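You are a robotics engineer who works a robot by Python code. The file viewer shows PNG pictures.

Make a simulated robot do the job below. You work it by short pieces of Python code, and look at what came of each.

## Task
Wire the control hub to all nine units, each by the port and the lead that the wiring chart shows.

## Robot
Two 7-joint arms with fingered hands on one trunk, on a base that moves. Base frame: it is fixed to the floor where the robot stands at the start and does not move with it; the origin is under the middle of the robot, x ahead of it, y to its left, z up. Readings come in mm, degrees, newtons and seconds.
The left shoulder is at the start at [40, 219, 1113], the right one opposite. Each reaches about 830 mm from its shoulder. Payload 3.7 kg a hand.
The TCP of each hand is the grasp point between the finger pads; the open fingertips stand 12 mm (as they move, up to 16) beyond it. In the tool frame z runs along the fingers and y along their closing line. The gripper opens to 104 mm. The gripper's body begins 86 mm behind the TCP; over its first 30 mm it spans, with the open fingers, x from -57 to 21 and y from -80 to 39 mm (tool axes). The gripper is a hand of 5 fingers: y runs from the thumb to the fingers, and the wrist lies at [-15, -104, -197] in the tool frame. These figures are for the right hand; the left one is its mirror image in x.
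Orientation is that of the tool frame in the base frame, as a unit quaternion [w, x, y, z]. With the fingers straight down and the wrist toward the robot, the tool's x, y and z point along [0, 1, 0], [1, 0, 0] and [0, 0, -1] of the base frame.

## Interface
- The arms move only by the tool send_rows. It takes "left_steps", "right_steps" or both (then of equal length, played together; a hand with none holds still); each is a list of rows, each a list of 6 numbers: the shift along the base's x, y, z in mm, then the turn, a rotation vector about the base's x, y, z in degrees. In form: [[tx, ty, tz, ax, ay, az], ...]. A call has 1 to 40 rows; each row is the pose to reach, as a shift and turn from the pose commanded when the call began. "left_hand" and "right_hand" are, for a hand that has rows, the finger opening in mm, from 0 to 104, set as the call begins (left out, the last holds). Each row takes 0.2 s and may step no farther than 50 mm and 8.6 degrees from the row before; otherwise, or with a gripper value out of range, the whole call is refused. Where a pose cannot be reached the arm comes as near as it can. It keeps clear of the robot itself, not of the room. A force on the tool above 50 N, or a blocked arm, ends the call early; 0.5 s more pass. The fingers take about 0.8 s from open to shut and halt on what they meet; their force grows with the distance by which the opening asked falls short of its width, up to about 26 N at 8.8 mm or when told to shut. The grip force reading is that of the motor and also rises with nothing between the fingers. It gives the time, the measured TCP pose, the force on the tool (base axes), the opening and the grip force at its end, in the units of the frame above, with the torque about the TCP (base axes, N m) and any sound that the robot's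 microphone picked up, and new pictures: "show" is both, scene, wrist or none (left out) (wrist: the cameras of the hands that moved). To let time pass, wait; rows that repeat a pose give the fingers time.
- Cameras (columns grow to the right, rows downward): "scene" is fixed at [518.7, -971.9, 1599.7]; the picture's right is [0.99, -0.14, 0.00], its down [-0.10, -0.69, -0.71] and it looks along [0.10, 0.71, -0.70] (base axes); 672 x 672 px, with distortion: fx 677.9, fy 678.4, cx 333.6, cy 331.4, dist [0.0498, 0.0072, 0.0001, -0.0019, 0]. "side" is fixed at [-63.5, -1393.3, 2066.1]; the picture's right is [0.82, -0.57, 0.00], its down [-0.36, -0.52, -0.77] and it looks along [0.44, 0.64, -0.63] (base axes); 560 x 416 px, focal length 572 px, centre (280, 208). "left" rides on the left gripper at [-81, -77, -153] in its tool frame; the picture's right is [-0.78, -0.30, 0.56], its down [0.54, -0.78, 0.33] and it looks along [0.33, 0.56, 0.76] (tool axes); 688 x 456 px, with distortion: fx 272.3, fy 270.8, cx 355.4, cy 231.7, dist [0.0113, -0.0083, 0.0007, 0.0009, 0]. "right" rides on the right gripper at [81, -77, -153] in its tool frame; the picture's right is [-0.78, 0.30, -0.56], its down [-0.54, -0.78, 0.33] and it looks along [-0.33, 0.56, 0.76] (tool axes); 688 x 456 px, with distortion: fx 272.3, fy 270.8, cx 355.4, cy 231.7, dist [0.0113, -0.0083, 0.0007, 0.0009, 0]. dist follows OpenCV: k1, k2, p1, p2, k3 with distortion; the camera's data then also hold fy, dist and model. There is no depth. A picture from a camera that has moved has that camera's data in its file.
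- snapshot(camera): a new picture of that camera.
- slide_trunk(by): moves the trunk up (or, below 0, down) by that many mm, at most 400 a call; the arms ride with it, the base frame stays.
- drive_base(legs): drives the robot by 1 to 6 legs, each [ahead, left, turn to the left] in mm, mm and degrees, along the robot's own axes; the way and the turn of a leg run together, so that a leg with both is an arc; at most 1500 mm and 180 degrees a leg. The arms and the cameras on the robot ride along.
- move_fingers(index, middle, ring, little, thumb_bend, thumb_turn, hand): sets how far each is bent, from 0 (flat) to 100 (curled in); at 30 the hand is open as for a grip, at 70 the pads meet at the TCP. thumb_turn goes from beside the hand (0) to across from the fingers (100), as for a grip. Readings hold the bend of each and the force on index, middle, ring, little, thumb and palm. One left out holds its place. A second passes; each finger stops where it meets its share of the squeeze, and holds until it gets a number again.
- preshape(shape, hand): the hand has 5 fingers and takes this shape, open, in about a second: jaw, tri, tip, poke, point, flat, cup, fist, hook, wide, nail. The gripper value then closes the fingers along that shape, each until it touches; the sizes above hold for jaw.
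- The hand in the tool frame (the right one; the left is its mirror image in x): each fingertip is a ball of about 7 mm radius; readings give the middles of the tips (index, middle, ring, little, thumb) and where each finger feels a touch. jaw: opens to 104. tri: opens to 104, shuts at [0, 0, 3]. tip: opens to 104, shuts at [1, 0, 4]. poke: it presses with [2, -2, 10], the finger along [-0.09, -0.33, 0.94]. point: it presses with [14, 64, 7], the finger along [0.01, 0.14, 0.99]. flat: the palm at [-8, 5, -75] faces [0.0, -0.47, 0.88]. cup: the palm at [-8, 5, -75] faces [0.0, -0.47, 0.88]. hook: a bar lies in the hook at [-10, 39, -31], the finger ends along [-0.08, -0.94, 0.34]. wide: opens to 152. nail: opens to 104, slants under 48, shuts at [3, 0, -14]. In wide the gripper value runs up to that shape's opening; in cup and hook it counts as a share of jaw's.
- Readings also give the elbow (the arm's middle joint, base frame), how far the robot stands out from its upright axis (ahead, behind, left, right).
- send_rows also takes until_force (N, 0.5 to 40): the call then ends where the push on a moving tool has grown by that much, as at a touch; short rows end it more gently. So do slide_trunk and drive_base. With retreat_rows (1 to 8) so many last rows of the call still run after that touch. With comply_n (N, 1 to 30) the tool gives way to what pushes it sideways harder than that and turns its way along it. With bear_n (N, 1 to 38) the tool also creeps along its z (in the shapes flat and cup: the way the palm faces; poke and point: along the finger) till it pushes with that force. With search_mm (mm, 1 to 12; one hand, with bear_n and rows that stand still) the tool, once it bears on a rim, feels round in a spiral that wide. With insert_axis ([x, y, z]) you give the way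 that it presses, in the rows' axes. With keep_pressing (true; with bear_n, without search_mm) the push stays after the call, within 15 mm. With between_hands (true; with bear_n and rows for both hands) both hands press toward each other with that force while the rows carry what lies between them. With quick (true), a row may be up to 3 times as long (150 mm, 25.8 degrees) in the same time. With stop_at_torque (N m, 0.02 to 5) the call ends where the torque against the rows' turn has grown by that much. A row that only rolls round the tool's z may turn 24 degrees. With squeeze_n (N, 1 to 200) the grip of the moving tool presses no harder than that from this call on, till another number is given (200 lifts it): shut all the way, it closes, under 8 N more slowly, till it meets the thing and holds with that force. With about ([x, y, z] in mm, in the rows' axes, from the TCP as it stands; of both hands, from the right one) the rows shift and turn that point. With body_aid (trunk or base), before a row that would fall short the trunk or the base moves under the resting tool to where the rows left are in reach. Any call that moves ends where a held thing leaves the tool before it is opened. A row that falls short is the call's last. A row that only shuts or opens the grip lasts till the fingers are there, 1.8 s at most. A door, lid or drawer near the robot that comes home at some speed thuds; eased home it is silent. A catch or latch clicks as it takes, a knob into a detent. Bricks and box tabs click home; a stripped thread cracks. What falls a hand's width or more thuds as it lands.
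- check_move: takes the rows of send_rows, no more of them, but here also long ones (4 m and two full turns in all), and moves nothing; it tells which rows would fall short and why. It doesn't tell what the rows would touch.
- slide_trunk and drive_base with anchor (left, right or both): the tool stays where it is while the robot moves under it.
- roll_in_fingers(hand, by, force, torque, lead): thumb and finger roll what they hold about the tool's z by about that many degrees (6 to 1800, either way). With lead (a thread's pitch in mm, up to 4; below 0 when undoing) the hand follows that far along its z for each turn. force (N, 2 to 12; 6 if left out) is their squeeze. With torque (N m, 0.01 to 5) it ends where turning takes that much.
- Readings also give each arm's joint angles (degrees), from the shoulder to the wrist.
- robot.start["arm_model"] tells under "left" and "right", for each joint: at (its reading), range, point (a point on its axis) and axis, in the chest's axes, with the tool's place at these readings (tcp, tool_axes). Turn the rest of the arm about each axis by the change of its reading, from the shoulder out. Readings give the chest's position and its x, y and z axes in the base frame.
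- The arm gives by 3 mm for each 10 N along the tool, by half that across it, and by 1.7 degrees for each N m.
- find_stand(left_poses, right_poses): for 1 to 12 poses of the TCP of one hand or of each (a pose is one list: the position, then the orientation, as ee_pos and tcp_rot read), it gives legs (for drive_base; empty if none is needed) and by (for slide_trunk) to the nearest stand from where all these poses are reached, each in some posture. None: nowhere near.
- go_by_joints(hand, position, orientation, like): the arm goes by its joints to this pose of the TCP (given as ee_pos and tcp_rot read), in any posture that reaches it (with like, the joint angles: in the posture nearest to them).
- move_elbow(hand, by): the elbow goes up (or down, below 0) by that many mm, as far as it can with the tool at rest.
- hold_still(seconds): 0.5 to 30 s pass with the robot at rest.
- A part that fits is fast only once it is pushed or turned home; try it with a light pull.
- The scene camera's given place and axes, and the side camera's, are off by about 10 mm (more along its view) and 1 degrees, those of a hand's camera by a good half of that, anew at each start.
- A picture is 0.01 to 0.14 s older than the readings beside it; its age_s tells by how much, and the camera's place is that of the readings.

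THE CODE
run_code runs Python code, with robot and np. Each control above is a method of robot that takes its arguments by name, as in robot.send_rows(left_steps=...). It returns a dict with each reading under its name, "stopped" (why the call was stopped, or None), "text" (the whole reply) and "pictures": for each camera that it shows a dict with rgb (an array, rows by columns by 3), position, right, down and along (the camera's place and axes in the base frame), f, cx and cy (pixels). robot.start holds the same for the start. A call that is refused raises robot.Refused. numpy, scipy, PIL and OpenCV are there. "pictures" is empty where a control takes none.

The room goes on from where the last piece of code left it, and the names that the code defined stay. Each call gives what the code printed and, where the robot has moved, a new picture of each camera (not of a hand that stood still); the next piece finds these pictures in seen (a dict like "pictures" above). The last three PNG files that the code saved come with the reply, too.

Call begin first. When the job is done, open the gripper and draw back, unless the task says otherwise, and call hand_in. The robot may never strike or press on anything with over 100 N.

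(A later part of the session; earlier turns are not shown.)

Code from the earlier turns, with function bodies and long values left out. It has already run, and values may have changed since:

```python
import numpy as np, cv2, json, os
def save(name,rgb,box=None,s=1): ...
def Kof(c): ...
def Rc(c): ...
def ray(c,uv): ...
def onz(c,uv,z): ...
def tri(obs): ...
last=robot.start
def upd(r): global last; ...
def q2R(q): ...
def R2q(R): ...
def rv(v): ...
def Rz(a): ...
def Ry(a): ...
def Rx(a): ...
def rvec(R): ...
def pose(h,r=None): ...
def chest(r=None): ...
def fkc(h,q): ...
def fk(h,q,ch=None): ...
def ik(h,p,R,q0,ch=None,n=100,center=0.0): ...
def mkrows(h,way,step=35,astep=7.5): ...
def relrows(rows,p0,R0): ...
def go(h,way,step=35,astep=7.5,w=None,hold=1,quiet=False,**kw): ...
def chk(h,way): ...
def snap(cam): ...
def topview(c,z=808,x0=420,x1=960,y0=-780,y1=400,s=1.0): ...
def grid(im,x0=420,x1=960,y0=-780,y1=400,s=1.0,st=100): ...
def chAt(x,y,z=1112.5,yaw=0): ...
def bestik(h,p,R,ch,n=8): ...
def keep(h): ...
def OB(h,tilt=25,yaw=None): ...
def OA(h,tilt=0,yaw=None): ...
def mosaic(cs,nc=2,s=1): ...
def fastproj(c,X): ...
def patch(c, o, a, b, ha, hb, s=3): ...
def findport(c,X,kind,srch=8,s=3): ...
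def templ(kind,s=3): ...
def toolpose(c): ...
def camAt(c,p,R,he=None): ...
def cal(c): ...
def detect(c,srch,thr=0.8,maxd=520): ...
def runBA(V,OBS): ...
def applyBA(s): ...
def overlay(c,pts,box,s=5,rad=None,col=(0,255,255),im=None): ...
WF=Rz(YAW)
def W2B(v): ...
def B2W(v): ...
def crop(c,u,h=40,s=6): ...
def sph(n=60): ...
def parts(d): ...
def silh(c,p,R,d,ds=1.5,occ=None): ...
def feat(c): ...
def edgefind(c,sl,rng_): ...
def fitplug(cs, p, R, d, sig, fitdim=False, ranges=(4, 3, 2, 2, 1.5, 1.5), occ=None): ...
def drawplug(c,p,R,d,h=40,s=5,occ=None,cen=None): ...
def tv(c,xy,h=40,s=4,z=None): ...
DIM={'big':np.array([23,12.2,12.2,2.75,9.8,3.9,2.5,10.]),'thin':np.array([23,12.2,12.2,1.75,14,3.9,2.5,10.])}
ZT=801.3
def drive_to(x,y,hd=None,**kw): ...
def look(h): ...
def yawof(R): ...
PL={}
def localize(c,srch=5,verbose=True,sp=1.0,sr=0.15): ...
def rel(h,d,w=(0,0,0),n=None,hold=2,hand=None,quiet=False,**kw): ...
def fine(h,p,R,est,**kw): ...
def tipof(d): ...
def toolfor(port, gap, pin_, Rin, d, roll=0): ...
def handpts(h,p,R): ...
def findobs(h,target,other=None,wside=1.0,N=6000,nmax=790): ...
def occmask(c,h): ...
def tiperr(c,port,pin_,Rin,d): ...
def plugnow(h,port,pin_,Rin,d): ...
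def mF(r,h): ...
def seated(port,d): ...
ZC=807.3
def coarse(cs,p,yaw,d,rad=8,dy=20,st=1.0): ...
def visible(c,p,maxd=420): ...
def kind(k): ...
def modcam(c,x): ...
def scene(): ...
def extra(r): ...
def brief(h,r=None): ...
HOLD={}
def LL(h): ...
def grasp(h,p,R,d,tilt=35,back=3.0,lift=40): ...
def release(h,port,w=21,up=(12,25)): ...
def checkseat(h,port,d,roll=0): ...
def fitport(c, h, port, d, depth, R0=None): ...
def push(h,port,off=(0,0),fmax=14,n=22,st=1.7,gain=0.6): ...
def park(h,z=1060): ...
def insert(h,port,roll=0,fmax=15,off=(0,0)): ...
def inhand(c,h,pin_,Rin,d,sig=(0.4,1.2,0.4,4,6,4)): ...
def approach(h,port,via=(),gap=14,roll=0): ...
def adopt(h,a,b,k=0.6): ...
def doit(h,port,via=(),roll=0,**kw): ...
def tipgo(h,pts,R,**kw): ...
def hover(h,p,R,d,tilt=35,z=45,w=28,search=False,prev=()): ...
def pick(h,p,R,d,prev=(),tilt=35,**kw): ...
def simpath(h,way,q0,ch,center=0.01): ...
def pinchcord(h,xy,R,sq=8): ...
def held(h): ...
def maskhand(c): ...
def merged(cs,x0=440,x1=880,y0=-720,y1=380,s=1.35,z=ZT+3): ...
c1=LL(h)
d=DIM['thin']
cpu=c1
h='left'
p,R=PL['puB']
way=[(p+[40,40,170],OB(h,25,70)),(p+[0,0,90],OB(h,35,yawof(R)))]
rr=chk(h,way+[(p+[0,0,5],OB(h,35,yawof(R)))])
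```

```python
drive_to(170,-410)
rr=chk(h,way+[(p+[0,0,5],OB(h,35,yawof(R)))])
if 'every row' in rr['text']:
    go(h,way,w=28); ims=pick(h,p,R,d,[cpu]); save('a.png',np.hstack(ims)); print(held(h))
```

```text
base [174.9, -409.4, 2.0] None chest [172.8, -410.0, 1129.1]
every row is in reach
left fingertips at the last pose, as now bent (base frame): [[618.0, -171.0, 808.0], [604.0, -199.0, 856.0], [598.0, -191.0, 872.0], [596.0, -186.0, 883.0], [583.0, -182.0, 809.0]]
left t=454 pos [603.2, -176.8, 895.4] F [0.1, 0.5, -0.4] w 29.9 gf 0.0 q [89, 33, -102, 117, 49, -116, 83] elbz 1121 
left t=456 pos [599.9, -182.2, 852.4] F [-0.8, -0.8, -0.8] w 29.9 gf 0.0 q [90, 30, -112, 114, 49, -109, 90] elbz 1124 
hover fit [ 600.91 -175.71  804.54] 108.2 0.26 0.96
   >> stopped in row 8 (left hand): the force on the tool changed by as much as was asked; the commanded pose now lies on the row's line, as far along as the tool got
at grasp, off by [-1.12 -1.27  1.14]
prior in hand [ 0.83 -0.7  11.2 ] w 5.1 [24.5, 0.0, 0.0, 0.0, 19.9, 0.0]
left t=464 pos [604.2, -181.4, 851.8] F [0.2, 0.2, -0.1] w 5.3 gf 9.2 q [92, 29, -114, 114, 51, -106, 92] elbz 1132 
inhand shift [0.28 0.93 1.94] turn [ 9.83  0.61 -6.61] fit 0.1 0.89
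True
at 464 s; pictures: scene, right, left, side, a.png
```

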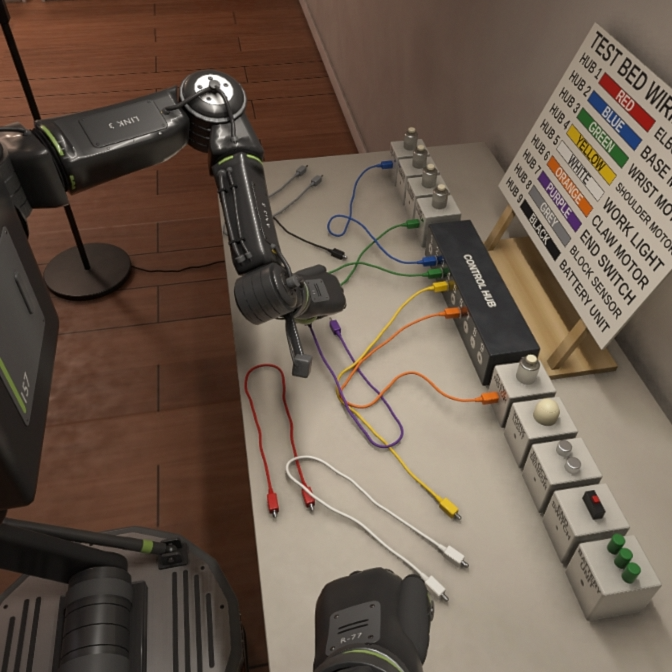

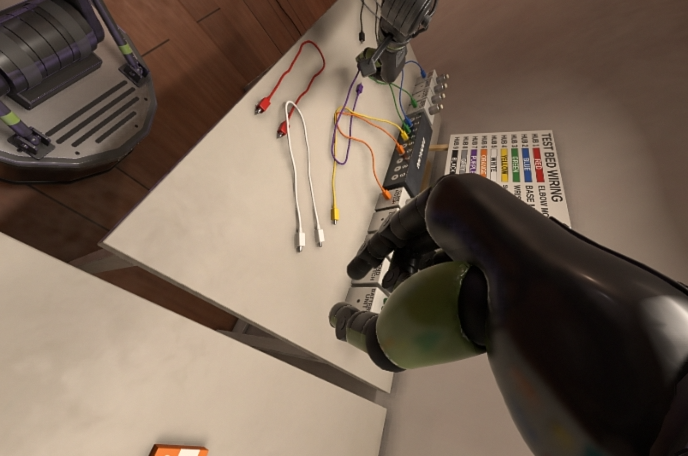

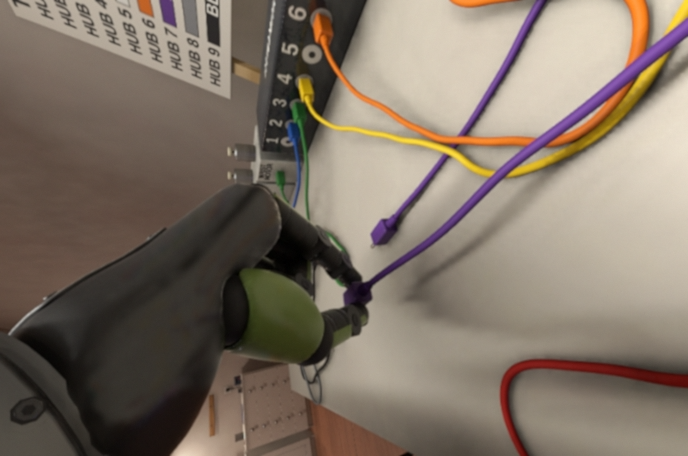

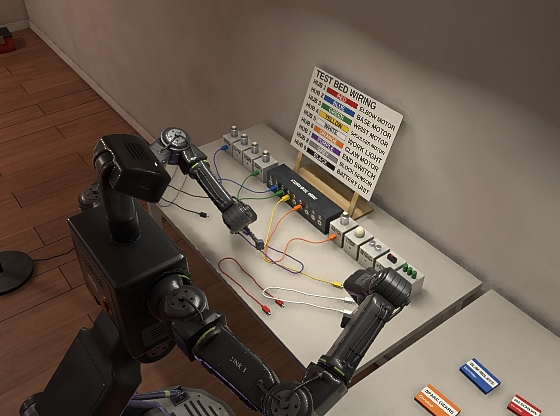

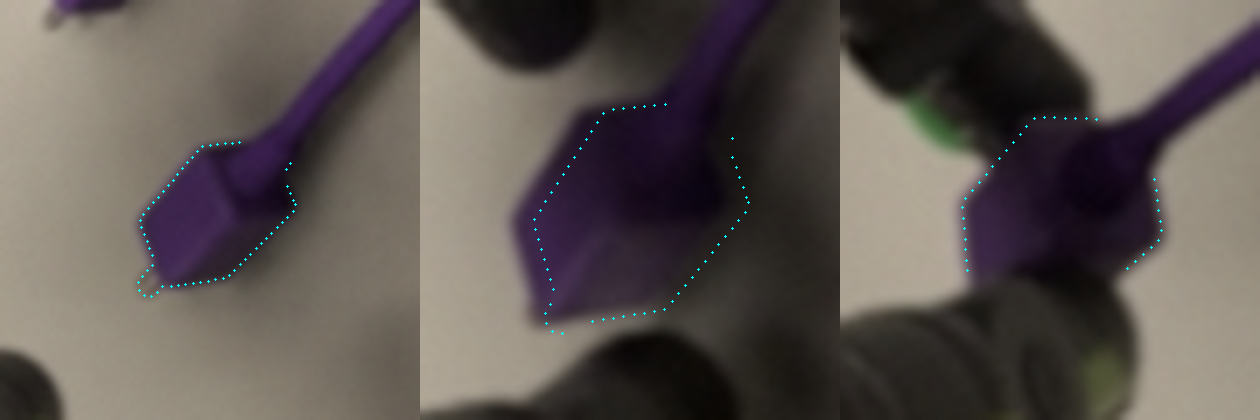

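```python
def LL(h):
    c0=look(h); c,x=localize(c0,srch=4,verbose=False,sp=0.7,sr=0.1)
    if np.linalg.norm(x[:3])>2.0 or np.linalg.norm(x[3:])>0.3:
        print('  (localize refused',x,')'); return c0
    return c
def putdown(h,w=28,dz=50):
    z=pose(h)[0][2]
    if z>826: rel(h,[0,0,822-z],hold=1,quiet=True)
    r=rel(h,[0,0,-16],n=12,until_force=1.5,hold=1,quiet=True)
    p0,R0=pose(h); rel(h,[0,0,0],n=1,hold=3,hand=w,quiet=True); rel(h,[0,0,dz],n=4,hold=3); HOLD.pop(h,None)
    return p0
print(last[h+'_fingertips'],last[h+'_finger forces'])
p0=putdown(h,dz=60)
c0=look(h); c,x=localize(c0); print(detect(c0,4,0.85).keys())
p,R=coarse([c0],np.array([p0[0],p0[1]+4,ZC]),105,d,rad=8,dy=20); p,R,_,m,fr=fitplug([c0],p,R,d,[2,2,.1,1,1,5]); print(p,yawof(R),m,fr)
save('a.png',drawplug(c0,p,R,d,42,5))
```

```text
[[-1.9, 8.1, 3.9], [7.9, -3.6, -59.3], [24.9, -4.2, -64.9], [37.2, -6.2, -70.1], [2.0, -15.2, 3.0]] [9.1, 0.1, 0.1, 0.1, 9.1, 0.0]
   >> stopped in row 8 (left hand): the force on the tool changed by as much as was asked; the commanded pose now lies on the row's line, as far along as the tool got
left t=470 pos [602.5, -180.0, 872.4] F [-0.5, 0.4, 0.2] w 30.0 gf 0.0 q [98, 28, -117, 116, 56, -105, 93] elbz 1162 
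localize left 2 [ 0.07 -1.13  0.6   0.08 -0.05 -0.02] res 0.12
dict_keys(['h1', 'h5'])
[ 597.25 -178.52  807.28] 94.9415753802294 0.2602205081575069 0.9166666666666666
at 471 s; pictures: scene, left, side, a.png
```

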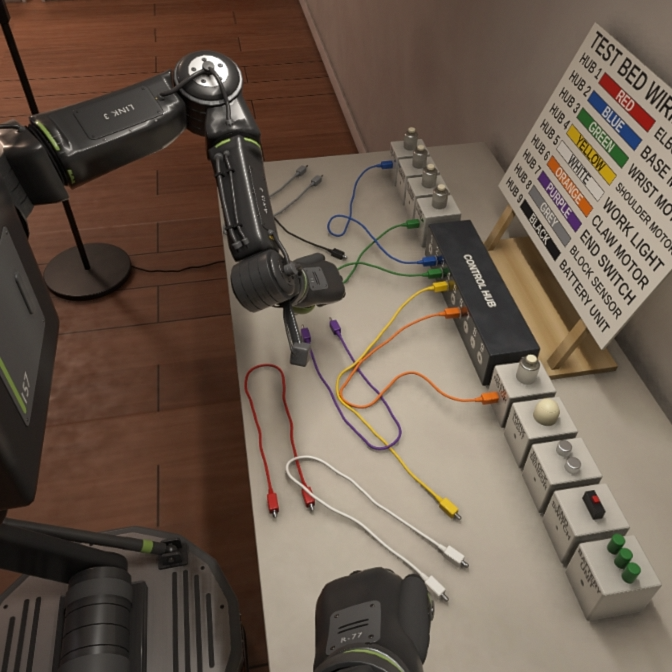

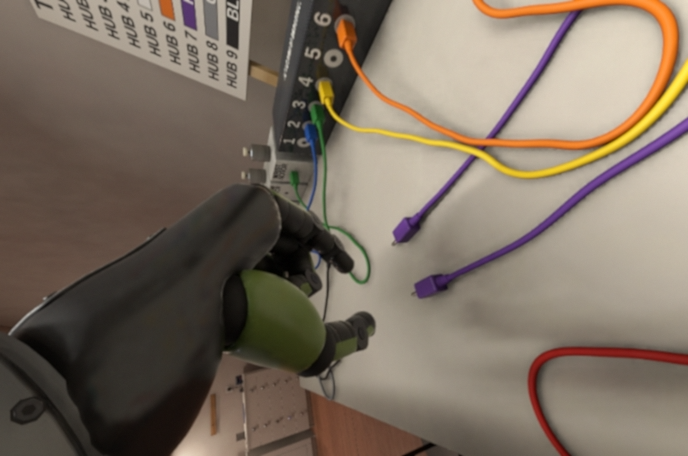

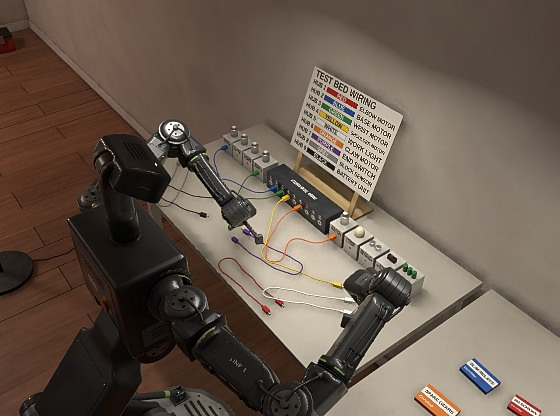

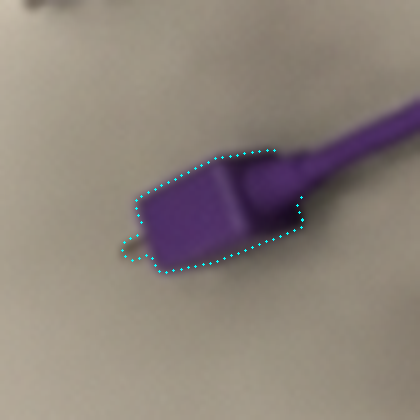

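```python
def flatfit(cs,p,R,d):
    p=np.array([p[0],p[1],ZC]); R=Rz(yawof(R))
    p,R,_,m,fr=fitplug(cs,p,R,d,[2,2,.02,.3,.3,5]); return p,R,m,fr
def hover(h,p,R,d,tilt=35,z=45,w=28,search=False,prev=()):
    Rg=OB(h,tilt,yawof(R)); go(h,[(p+[0,0,z]-R[:,0]*5,Rg)],w=w,hold=3)
    c=LL(h); cs=[c]+list(prev)
    if search: p,R=coarse(cs,np.array([p[0],p[1],ZC]),yawof(R),d,rad=5,dy=12)
    p,R,m,fr=flatfit(cs,p,R,d); print('hover fit',p,round(yawof(R),1),round(m,2),round(fr,2))
    return p,R,drawplug(c,p,R,d,42,5),fr
cr=LL('right')
ims=pick(h,p,R,d,[c0]); save('a.png',np.hstack(ims)); print(held(h),last[h+'_fingertips'])
```

```text
left t=472 pos [596.9, -183.2, 853.5] F [0.5, 0.3, 0.2] w 30.0 gf 0.0 q [97, 30, -121, 122, 46, -99, 88] elbz 1156 
hover fit [ 597.03 -178.76  807.29] 95.5 0.25 0.87
   >> stopped in row 8 (left hand): the force on the tool changed by as much as was asked; the commanded pose now lies on the row's line, as far along as the tool got
at grasp, off by [ 0.61 -1.14 -0.06]
   >> stopped in row 3 (left hand): the held thing left the tool; the commanded pose is now the measured one
prior in hand [ 1.15 -0.7   6.8 ] w 10.8 [8.0, 0.1, 0.2, 0.1, 7.8, 0.1]
left t=479 pos [599.0, -183.4, 851.9] F [-0.7, -0.6, -0.4] w 11.1 gf 8.3 q [97, 31, -121, 122, 46, -99, 88] elbz 1152 
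inhand shift [-0.06 -0.92  0.06] turn [1.88 0.41 3.38] fit 0.18 0.82
True [[-0.5, 12.6, 4.6], [9.3, -2.1, -58.5], [25.0, -3.6, -65.6], [36.4, -5.0, -69.9], [-1.1, -11.3, 3.0]]
at 479 s; pictures: scene, left, side, a.png
```

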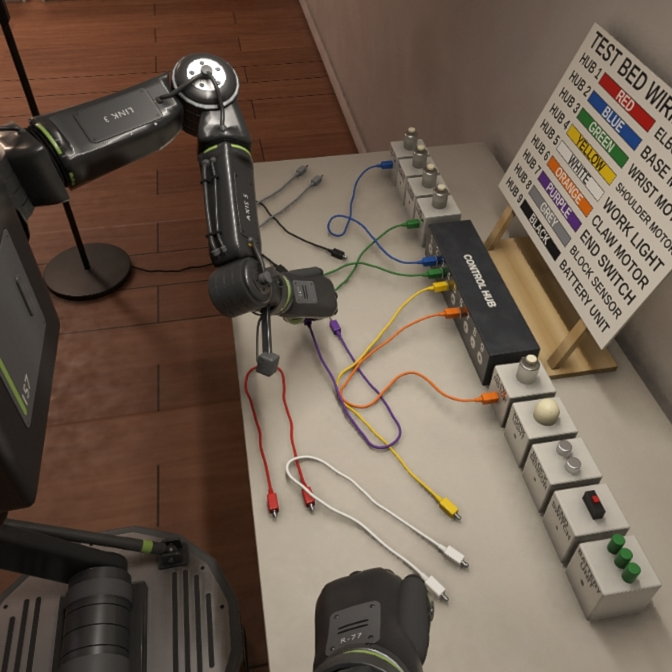

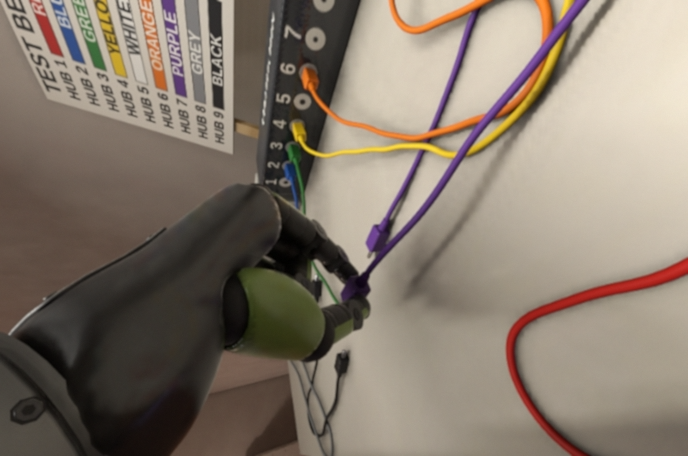

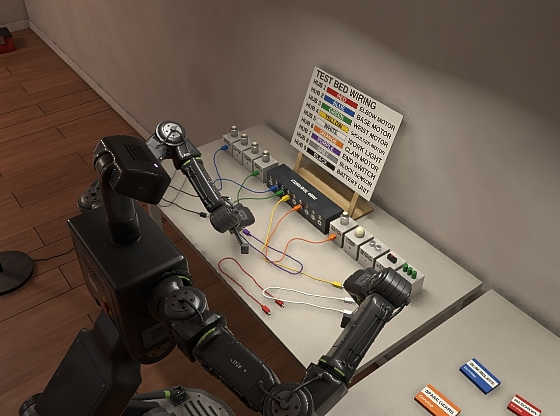

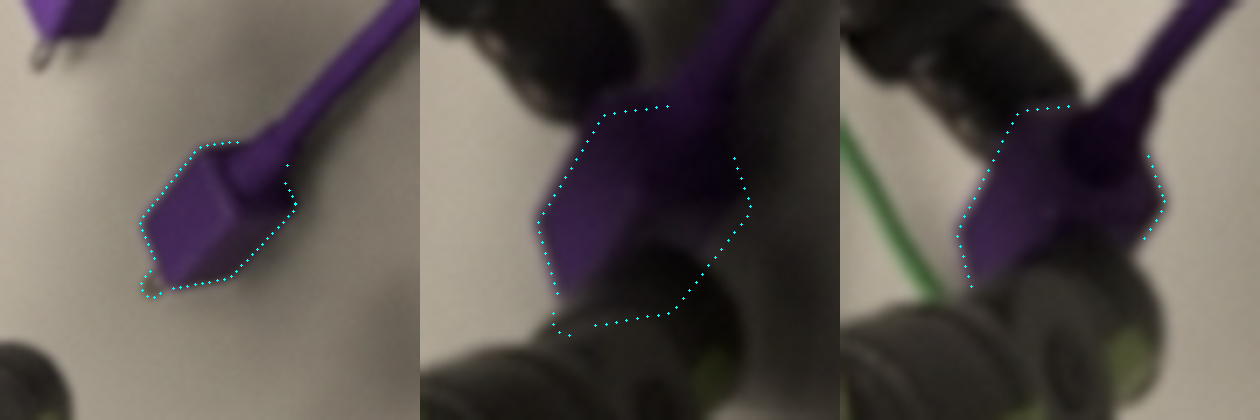

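```python
go(h,[((620,-230,920),OB(h,35,70))],step=25,astep=6)
drive_to(275,-410)
go(h,[((770,-330,930),OB(h,35,25)),((795,-480,900),OB(h,35,0))],step=25,astep=6)
a,b,im=approach(h,'switch'); save('a.png',im); print(held(h),last[h+'_fingertips'])
```

```text
left t=480 pos [621.4, -231.6, 919.5] F [0.3, 0.3, -0.1] w 11.1 gf 8.7 q [107, 33, -117, 128, 44, -87, 68] elbz 1202 
base [280.6, -409.0, 2.2] None chest [281.6, -410.8, 1131.6]
left t=486 pos [794.4, -478.5, 902.7] F [0.0, -0.4, 0.1] w 11.2 gf 9.1 q [107, 12, -122, 99, 51, -22, 17] elbz 1213 
left t=488 pos [819.5, -584.4, 841.3] F [-0.6, 0.6, -0.3] w 11.2 gf 8.8 q [86, -4, -108, 74, 52, -31, 2] elbz 1105 
inhand shift [ 0.03 -1.3   0.33] turn [ 1.82 -1.79  2.71] fit 0.16 0.92
True [[-0.5, 12.6, 4.6], [9.3, -2.1, -58.5], [25.0, -3.6, -65.6], [36.4, -5.0, -69.9], [-0.4, -11.0, 1.6]]
at 488 s; pictures: scene, right, left, side, a.png
```

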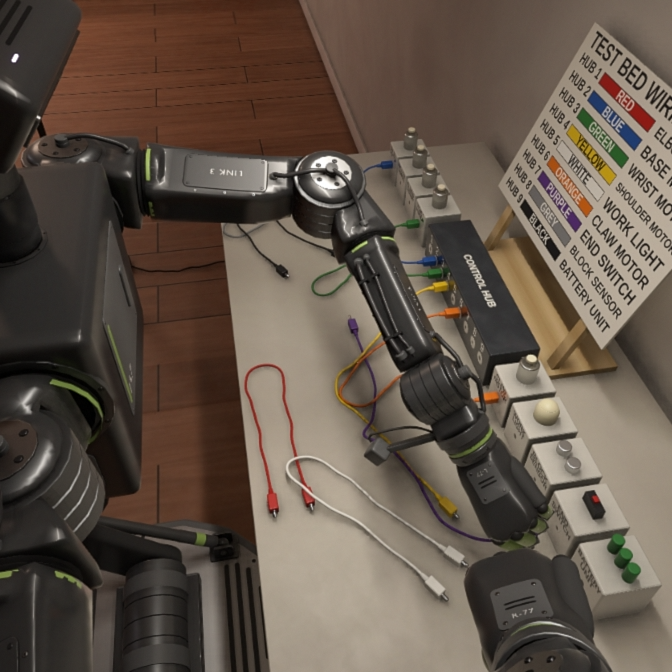

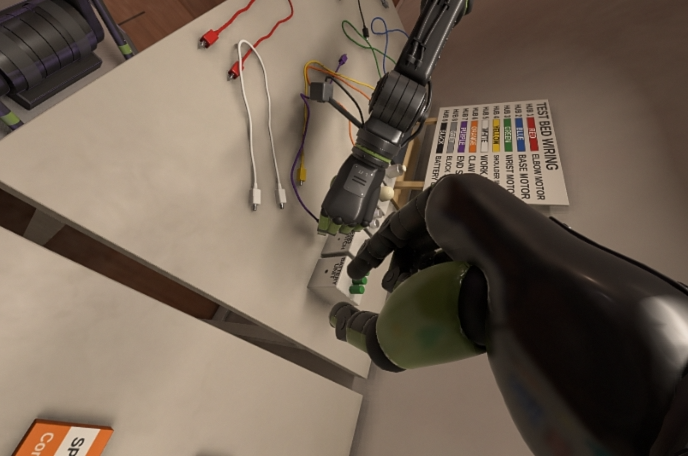

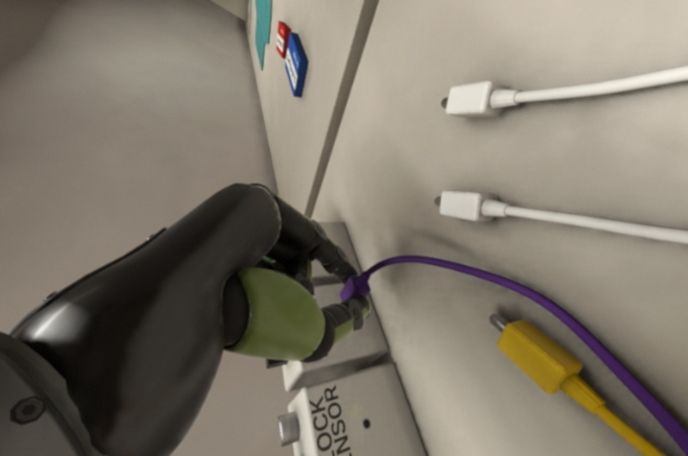

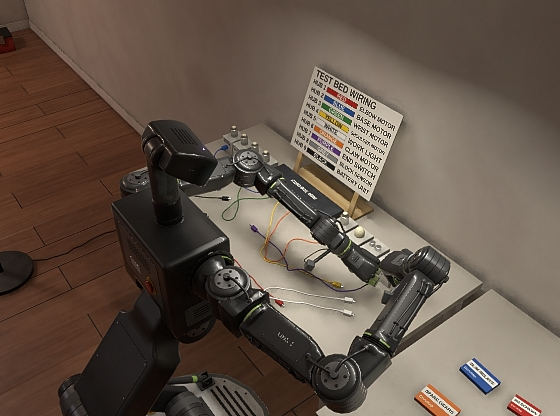

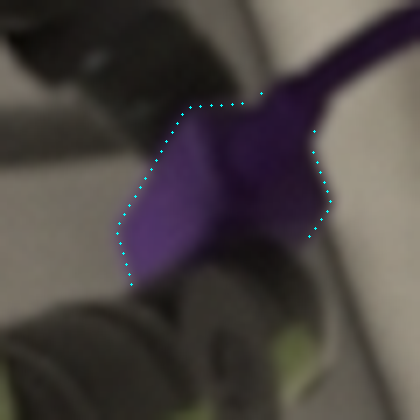

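```python
go('left',[((800,-570,890),None),((810,-440,960),OB('left',35,5)),((810,-340,1000),OB('left',35,5))],step=25,astep=6)
hr='right'; p,R=PL['yeB']
way=[(p+[-40,-80,170],OB(hr,25,-30)),(p+[-10,5,100],OB(hr,35,yawof(R)))]
rr=chk(hr,way+[(p+[0,0,5],OB(hr,35,yawof(R)))])
if 'every row' in rr['text']:
    go(hr,way,w=28,hold=3); c=LL(hr)
    p,R=coarse([c],p,yawof(R),DIM['big'],rad=10,dy=16); p,R,m,fr=flatfit([c],p,R,DIM['big']); print(p,yawof(R),m,fr); PL['yeB']=(p,R)
    save('a.png',drawplug(c,p,R,DIM['big'],42,5))
```

```text
left t=491 pos [808.6, -342.6, 1000.1] F [0.3, -0.7, -0.2] w 11.4 gf 9.0 q [105, 40, -101, 108, 81, -38, -23] elbz 1191 
every row is in reach
right fingertips at the last pose, as now bent (base frame): [[762.0, -513.0, 810.0], [732.0, -513.0, 857.0], [736.0, -521.0, 873.0], [739.0, -526.0, 884.0], [740.0, -537.0, 811.0]]
right t=494 pos [739.8, -517.8, 907.0] F [0.3, -0.6, -0.6] w 26.5 gf 0.1 q [78, 44, -89, 132, 30, -81, 33] elbz 1083 
[ 746.15 -518.06  807.3 ] -64.36827114217166 0.21275141326487482 0.9295774647887324
at 494 s; pictures: scene, right, left, side, a.png
```

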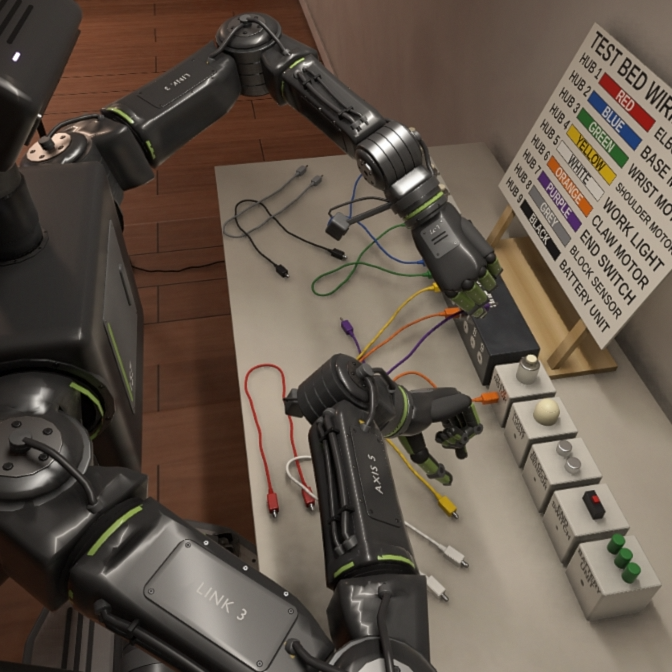

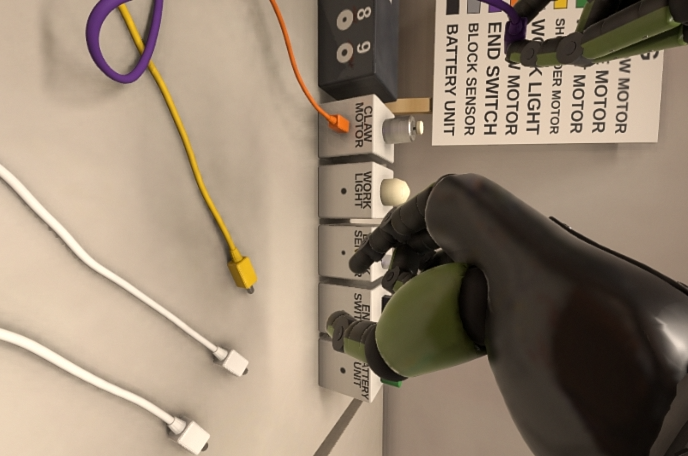

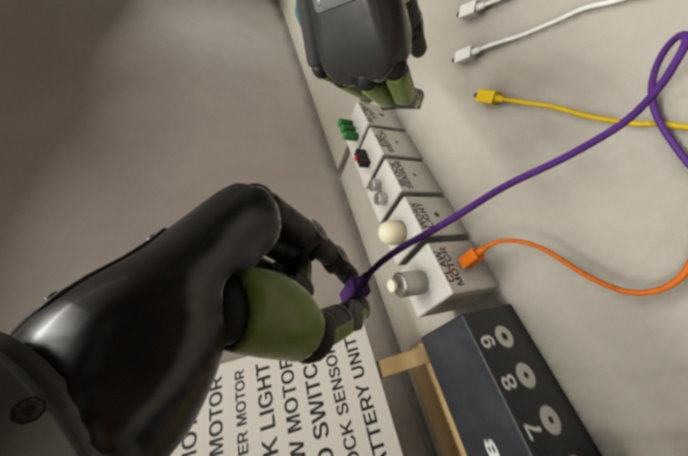

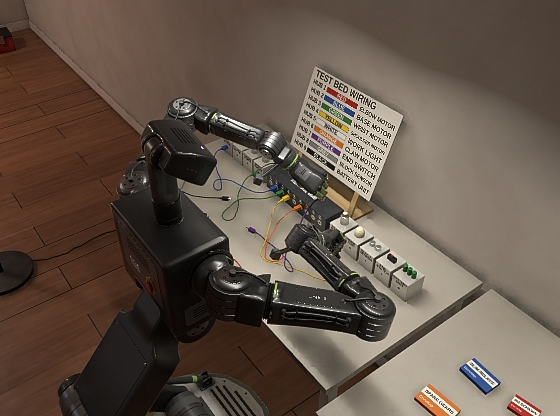

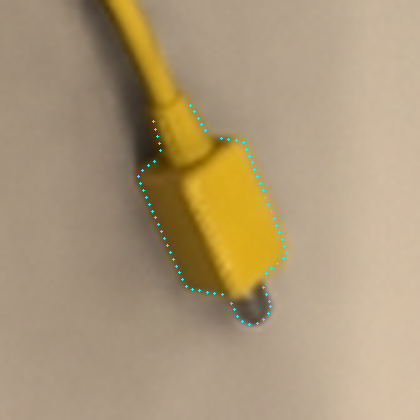

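```python
go('left',[((815,-330,1030),None)],step=15)
ims=pick(hr,p,R,DIM['big'],[c]); save('a.png',np.hstack(ims)); print(held(hr))
if held(hr):
    way=[((670,-540,860),OB(hr,25,-65)),((590,-520,880),OB(hr,10,-55))]
    rr=chk(hr,way)
    if 'every row' in rr['text']: go(hr,way,step=20,astep=5)
```

```text
left t=496 pos [815.4, -329.0, 1031.3] F [0.0, -0.1, -0.5] w 10.2 gf 8.9 q [107, 41, -99, 105, 88, -42, -30] elbz 1202 
right t=498 pos [741.5, -514.7, 853.1] F [0.2, 0.0, -0.3] w 26.5 gf 0.1 q [71, 31, -92, 121, 22, -100, 51] elbz 1039 
hover fit [ 745.9  -517.96  807.3 ] -64.3 0.24 0.87
   >> stopped in row 7 (right hand): the force on the tool changed by as much as was asked; the commanded pose now lies on the row's line, as far along as the tool got
at grasp, off by [-0.74 -0.58 -0.9 ]
prior in hand [-2.45 -0.7   6.65] w 4.9 [11.2, 0.0, 0.0, 0.0, 9.6, 0.0]
right t=505 pos [741.6, -513.6, 852.3] F [-0.3, -0.1, -0.5] w 5.8 gf 8.9 q [70, 31, -91, 121, 21, -100, 51] elbz 1032 
inhand shift [-0.76 -0.31 -0.62] turn [-3.76 -2.43 -1.24] fit 0.18 0.98
True
right hand would fall short: row 3, 4 (row 3: joint 4 at its end (1 is at the shoulder); short by 9.0 mm and 2.0 degrees; the last pose is in reach with the trunk moved by 100.0 mm; with body_aid the robot looks for a place from which the rows are in reach)
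right fingertips at the last pose, as now bent (base frame): [[600.0, -514.0, 875.0], [589.0, -519.0, 939.0], [596.0, -534.0, 948.0], [602.0, -542.0, 956.0], [582.0, -528.0, 877.0]]
at 505 s; pictures: scene, right, left, side, a.png
```

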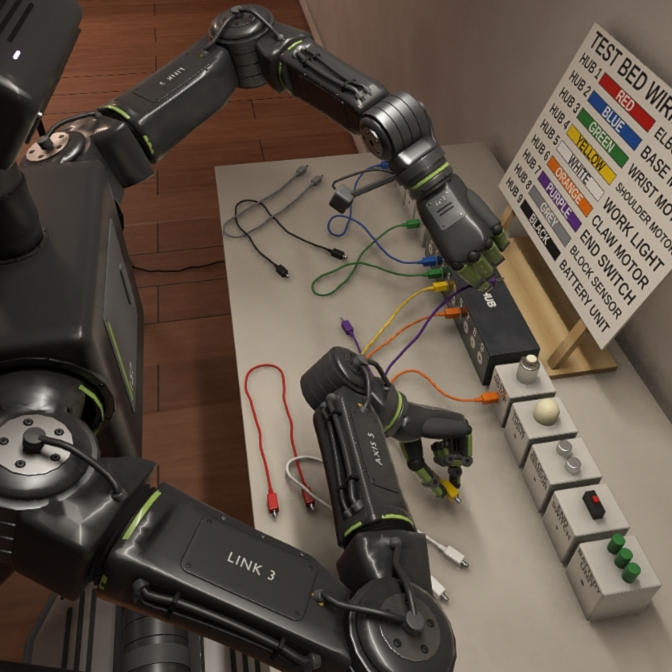

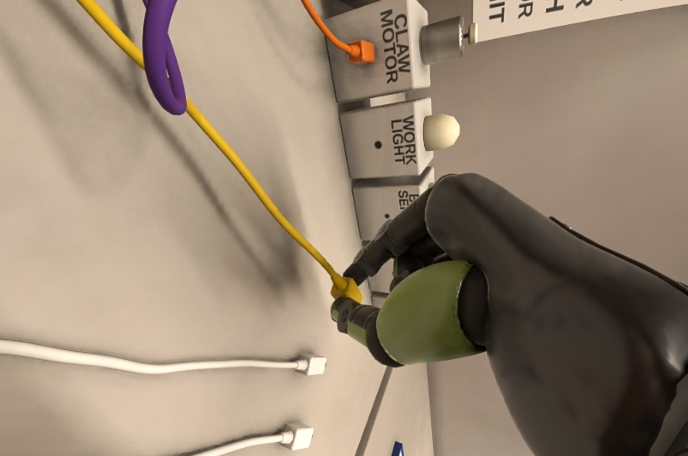

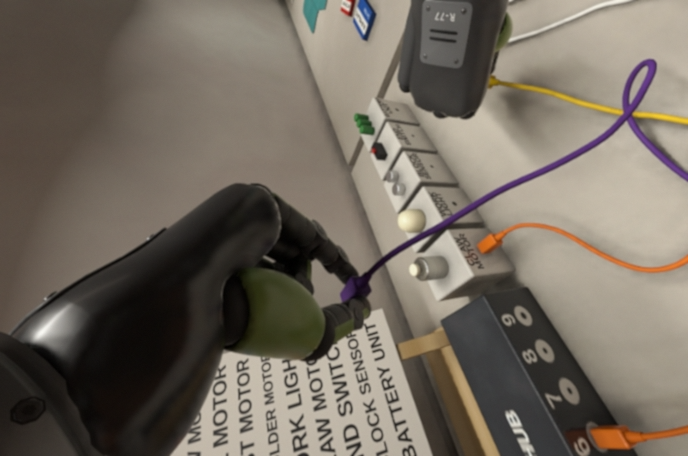

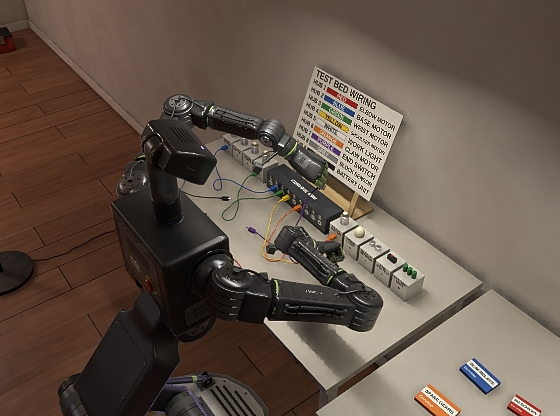

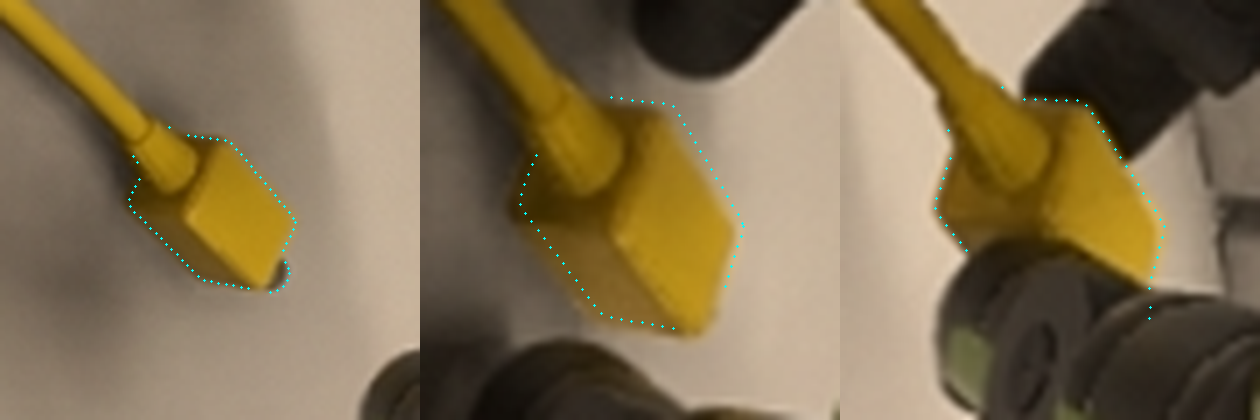

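```python
way=[((670,-535,860),OB(hr,25,-45)),((600,-510,875),OB(hr,12,-5)),((550,-470,880),OB(hr,10,25))]
rr=chk(hr,way)
if 'every row' in rr['text']:
    go(hr,way,step=20,astep=5)
    h='left'; d=DIM['thin']
    pin_,Rin,_=HOLD[h]; T,Rt=toolfor('switch',14,pin_,Rin,d)
    via=[((815,-440,960),OB(h,35,3)),((805,-560,900),OB(h,35,2))]
    rr=chk(h,via+[(T,Rt)])
    if 'every row' in rr['text']:
        a,b,im=approach(h,'switch',via); save('a.png',im); print(held(h),held(hr))
```

```text
every row is in reach
right fingertips at the last pose, as now bent (base frame): [[548.0, -461.0, 875.0], [551.0, -472.0, 939.0], [566.0, -468.0, 948.0], [576.0, -464.0, 956.0], [558.0, -481.0, 877.0]]
right t=510 pos [553.4, -470.2, 880.2] F [0.0, -0.3, 0.3] w 5.8 gf 9.0 q [83, 54, -94, 137, 93, -50, -38] elbz 1102 
every row is in reach
left fingertips at the last pose, as now bent (base frame): [[822.0, -596.0, 837.0], [794.0, -583.0, 894.0], [802.0, -581.0, 910.0], [810.0, -579.0, 920.0], [821.0, -573.0, 838.0]]
left t=514 pos [821.0, -582.8, 844.5] F [1.2, 0.7, 1.1] w 11.0 gf 9.1 q [81, -2, -100, 75, 51, -36, -4] elbz 1078 
inhand shift [ 0.   -0.77  0.15] turn [ 2.46 -2.97  1.53] fit 0.21 0.86
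True True
at 515 s; pictures: scene, right, left, side, a.png
```

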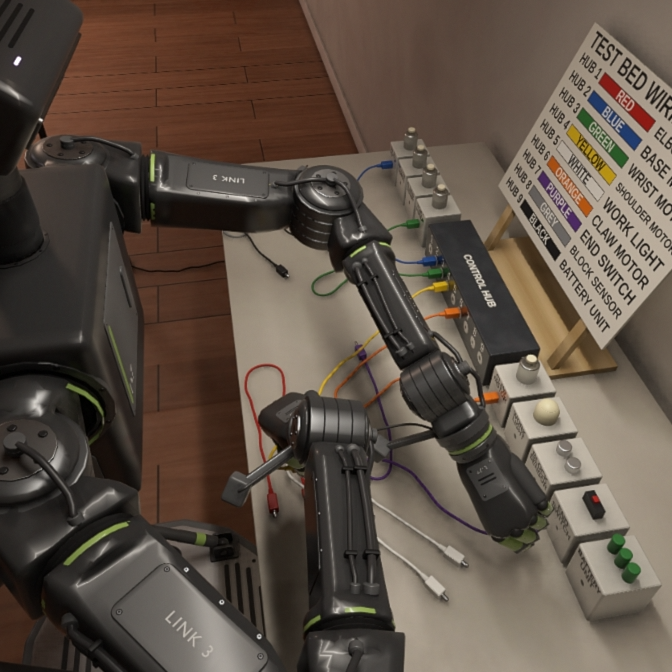

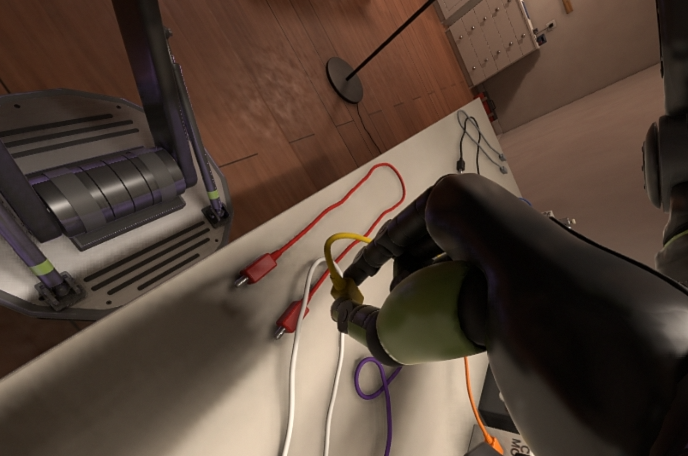

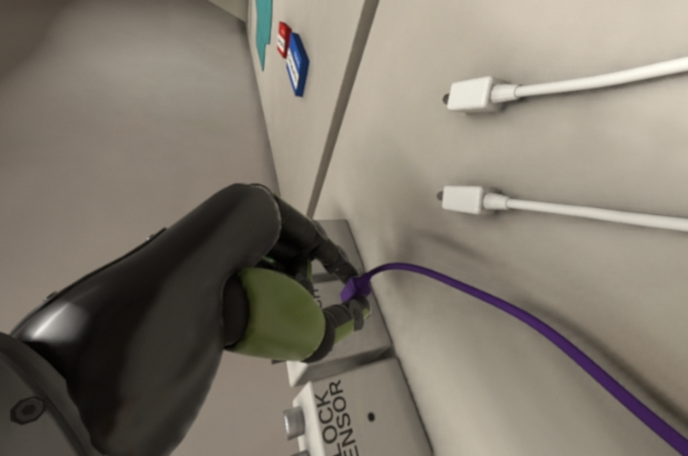

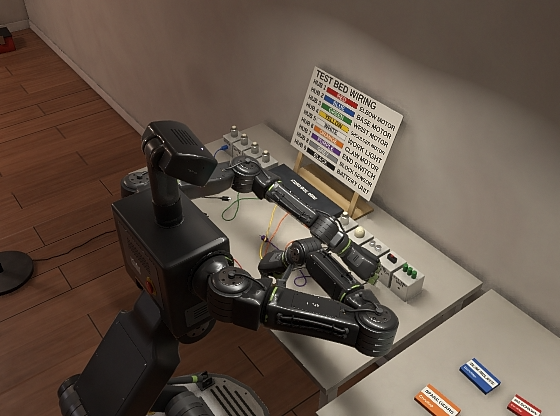

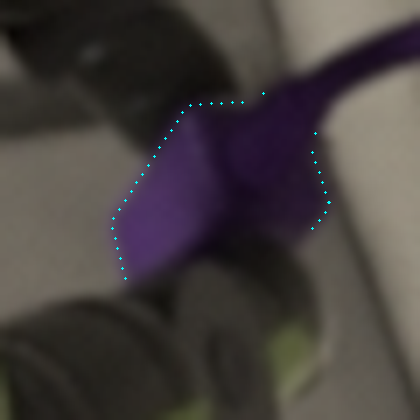

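```python
adopt(h,a,b)
if insert(h,'switch'): save('a.png',release(h,'switch'))
else:
    c=LL(h); pw,Rw,e1,e2,an,fr,oc=fitport(c,h,'switch',d,4); print(e1,e2,an,fr); save('a.png',drawplug(c,pw,Rw,d,30,7,oc))
```

```text
>> heard: snap
[[ -1.9  -0.4   1.8   3.1   4.    6.3   7.6   8.6   9.    9.3  11.1  11.8  14.9  15.2]
 [ -0.8  -0.6   0.4   0.6  -0.5   0.5  -0.1  -0.1  -0.7  -0.5  -0.6  -0.2   0.3  -0.1]
 [  0.4  -1.   -0.2  -0.5  -0.3  -1.4  -0.2  -0.1   1.6   0.1   0.6   0.5  -0.5  -0.5]
 [ -0.1   0.   -0.5  -1.9  -2.5  -3.1  -3.6  -4.8  -6.4  -8.3 -10.5 -11.   -8.4 -11.2]
 [ -0.5   0.2   0.7   0.7   0.5  -0.3  -0.2   0.8   0.4   0.1   1.6   0.5  -0.2   1.4]
 [ -0.4  -0.3  -0.5  -0.    0.1  -0.1  -0.5  -0.2  -0.4   0.3   0.5   0.3   0.6   0.5]]
snap
opened [-0.95 -0.36 -0.51] [0.1, 0.0, 0.0, 0.0, 0.0, 0.0]
left t=538 pos [811.2, -580.7, 890.6] F [-0.6, 0.5, 0.0] w 22.1 gf 0.0 q [81, 0, -90, 79, 56, -45, -13] elbz 1078 
seat switch [ 0.41  0.05 -0.02] [ 3.89  0.3  -0.14] 0.21 0.92
at 538 s; pictures: scene, left, side, a.png
```

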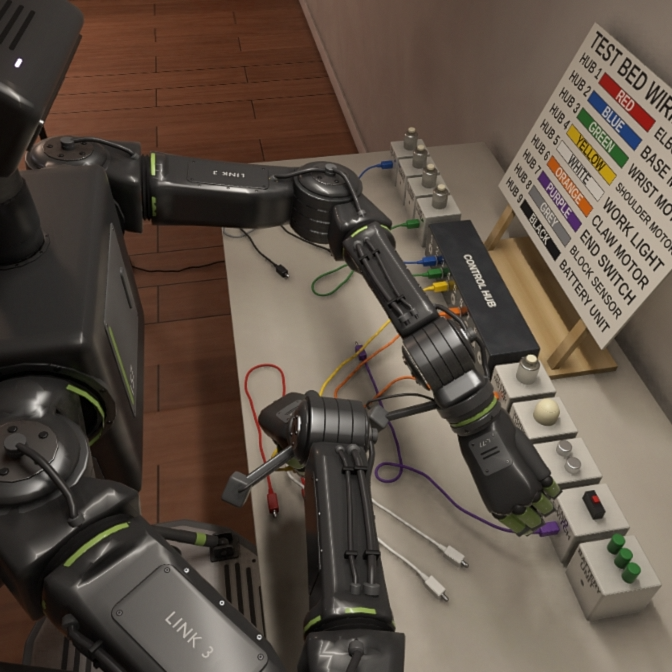

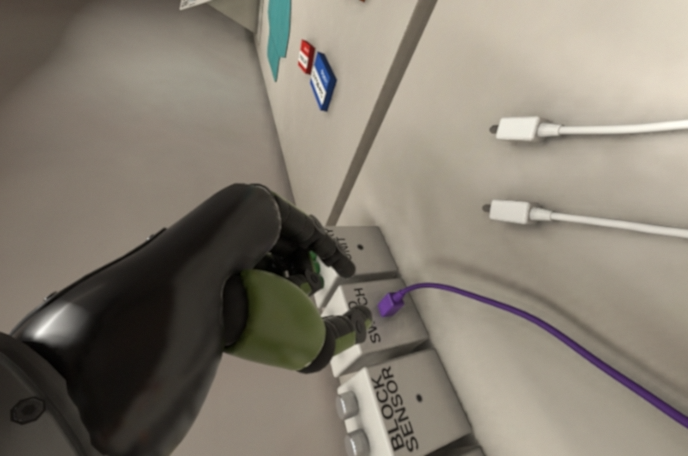

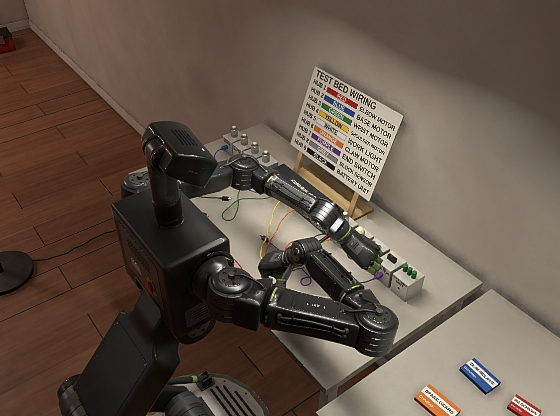

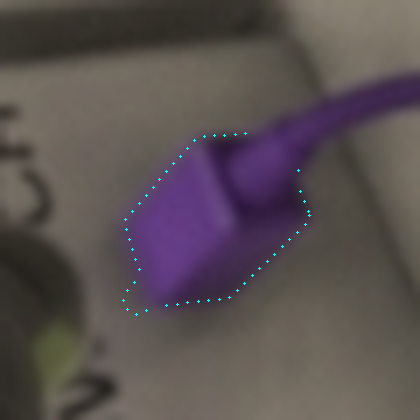

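```python
go('left',[((810,-500,970),None),((780,-250,1030),OB('left',25,0))])
park('left')
h='right'; d=DIM['big']
go(h,[((620,-430,930),OB(h,25,15)),((700,-380,1000),OB(h,35,10)),((760,-330,1020),OB(h,35,5))],step=25,astep=6)
save('a.png',scene()['rgb'],(200,150,600,600),2)
drive_to(280,-170)
print(held(h))
```

```text
left t=542 pos [784.4, -246.5, 1028.9] F [0.3, -0.2, 0.6] w 22.1 gf 0.1 q [93, 52, -76, 102, 105, -62, -51] elbz 1135 
left t=544 pos [698.2, -40.0, 1059.7] F [0.1, -0.2, 0.2] w 22.1 gf 0.0 q [90, 78, -66, 97, 123, -84, -75] elbz 1134 
right t=548 pos [757.9, -331.5, 1019.0] F [-0.6, 0.3, -0.1] w 6.4 gf 9.2 q [96, 26, -85, 109, 70, -53, -13] elbz 1162 
base [274.1, -178.3, 3.1] None chest [278.3, -174.1, 1128.5]
True
at 551 s; pictures: scene, right, left, side, a.png
```

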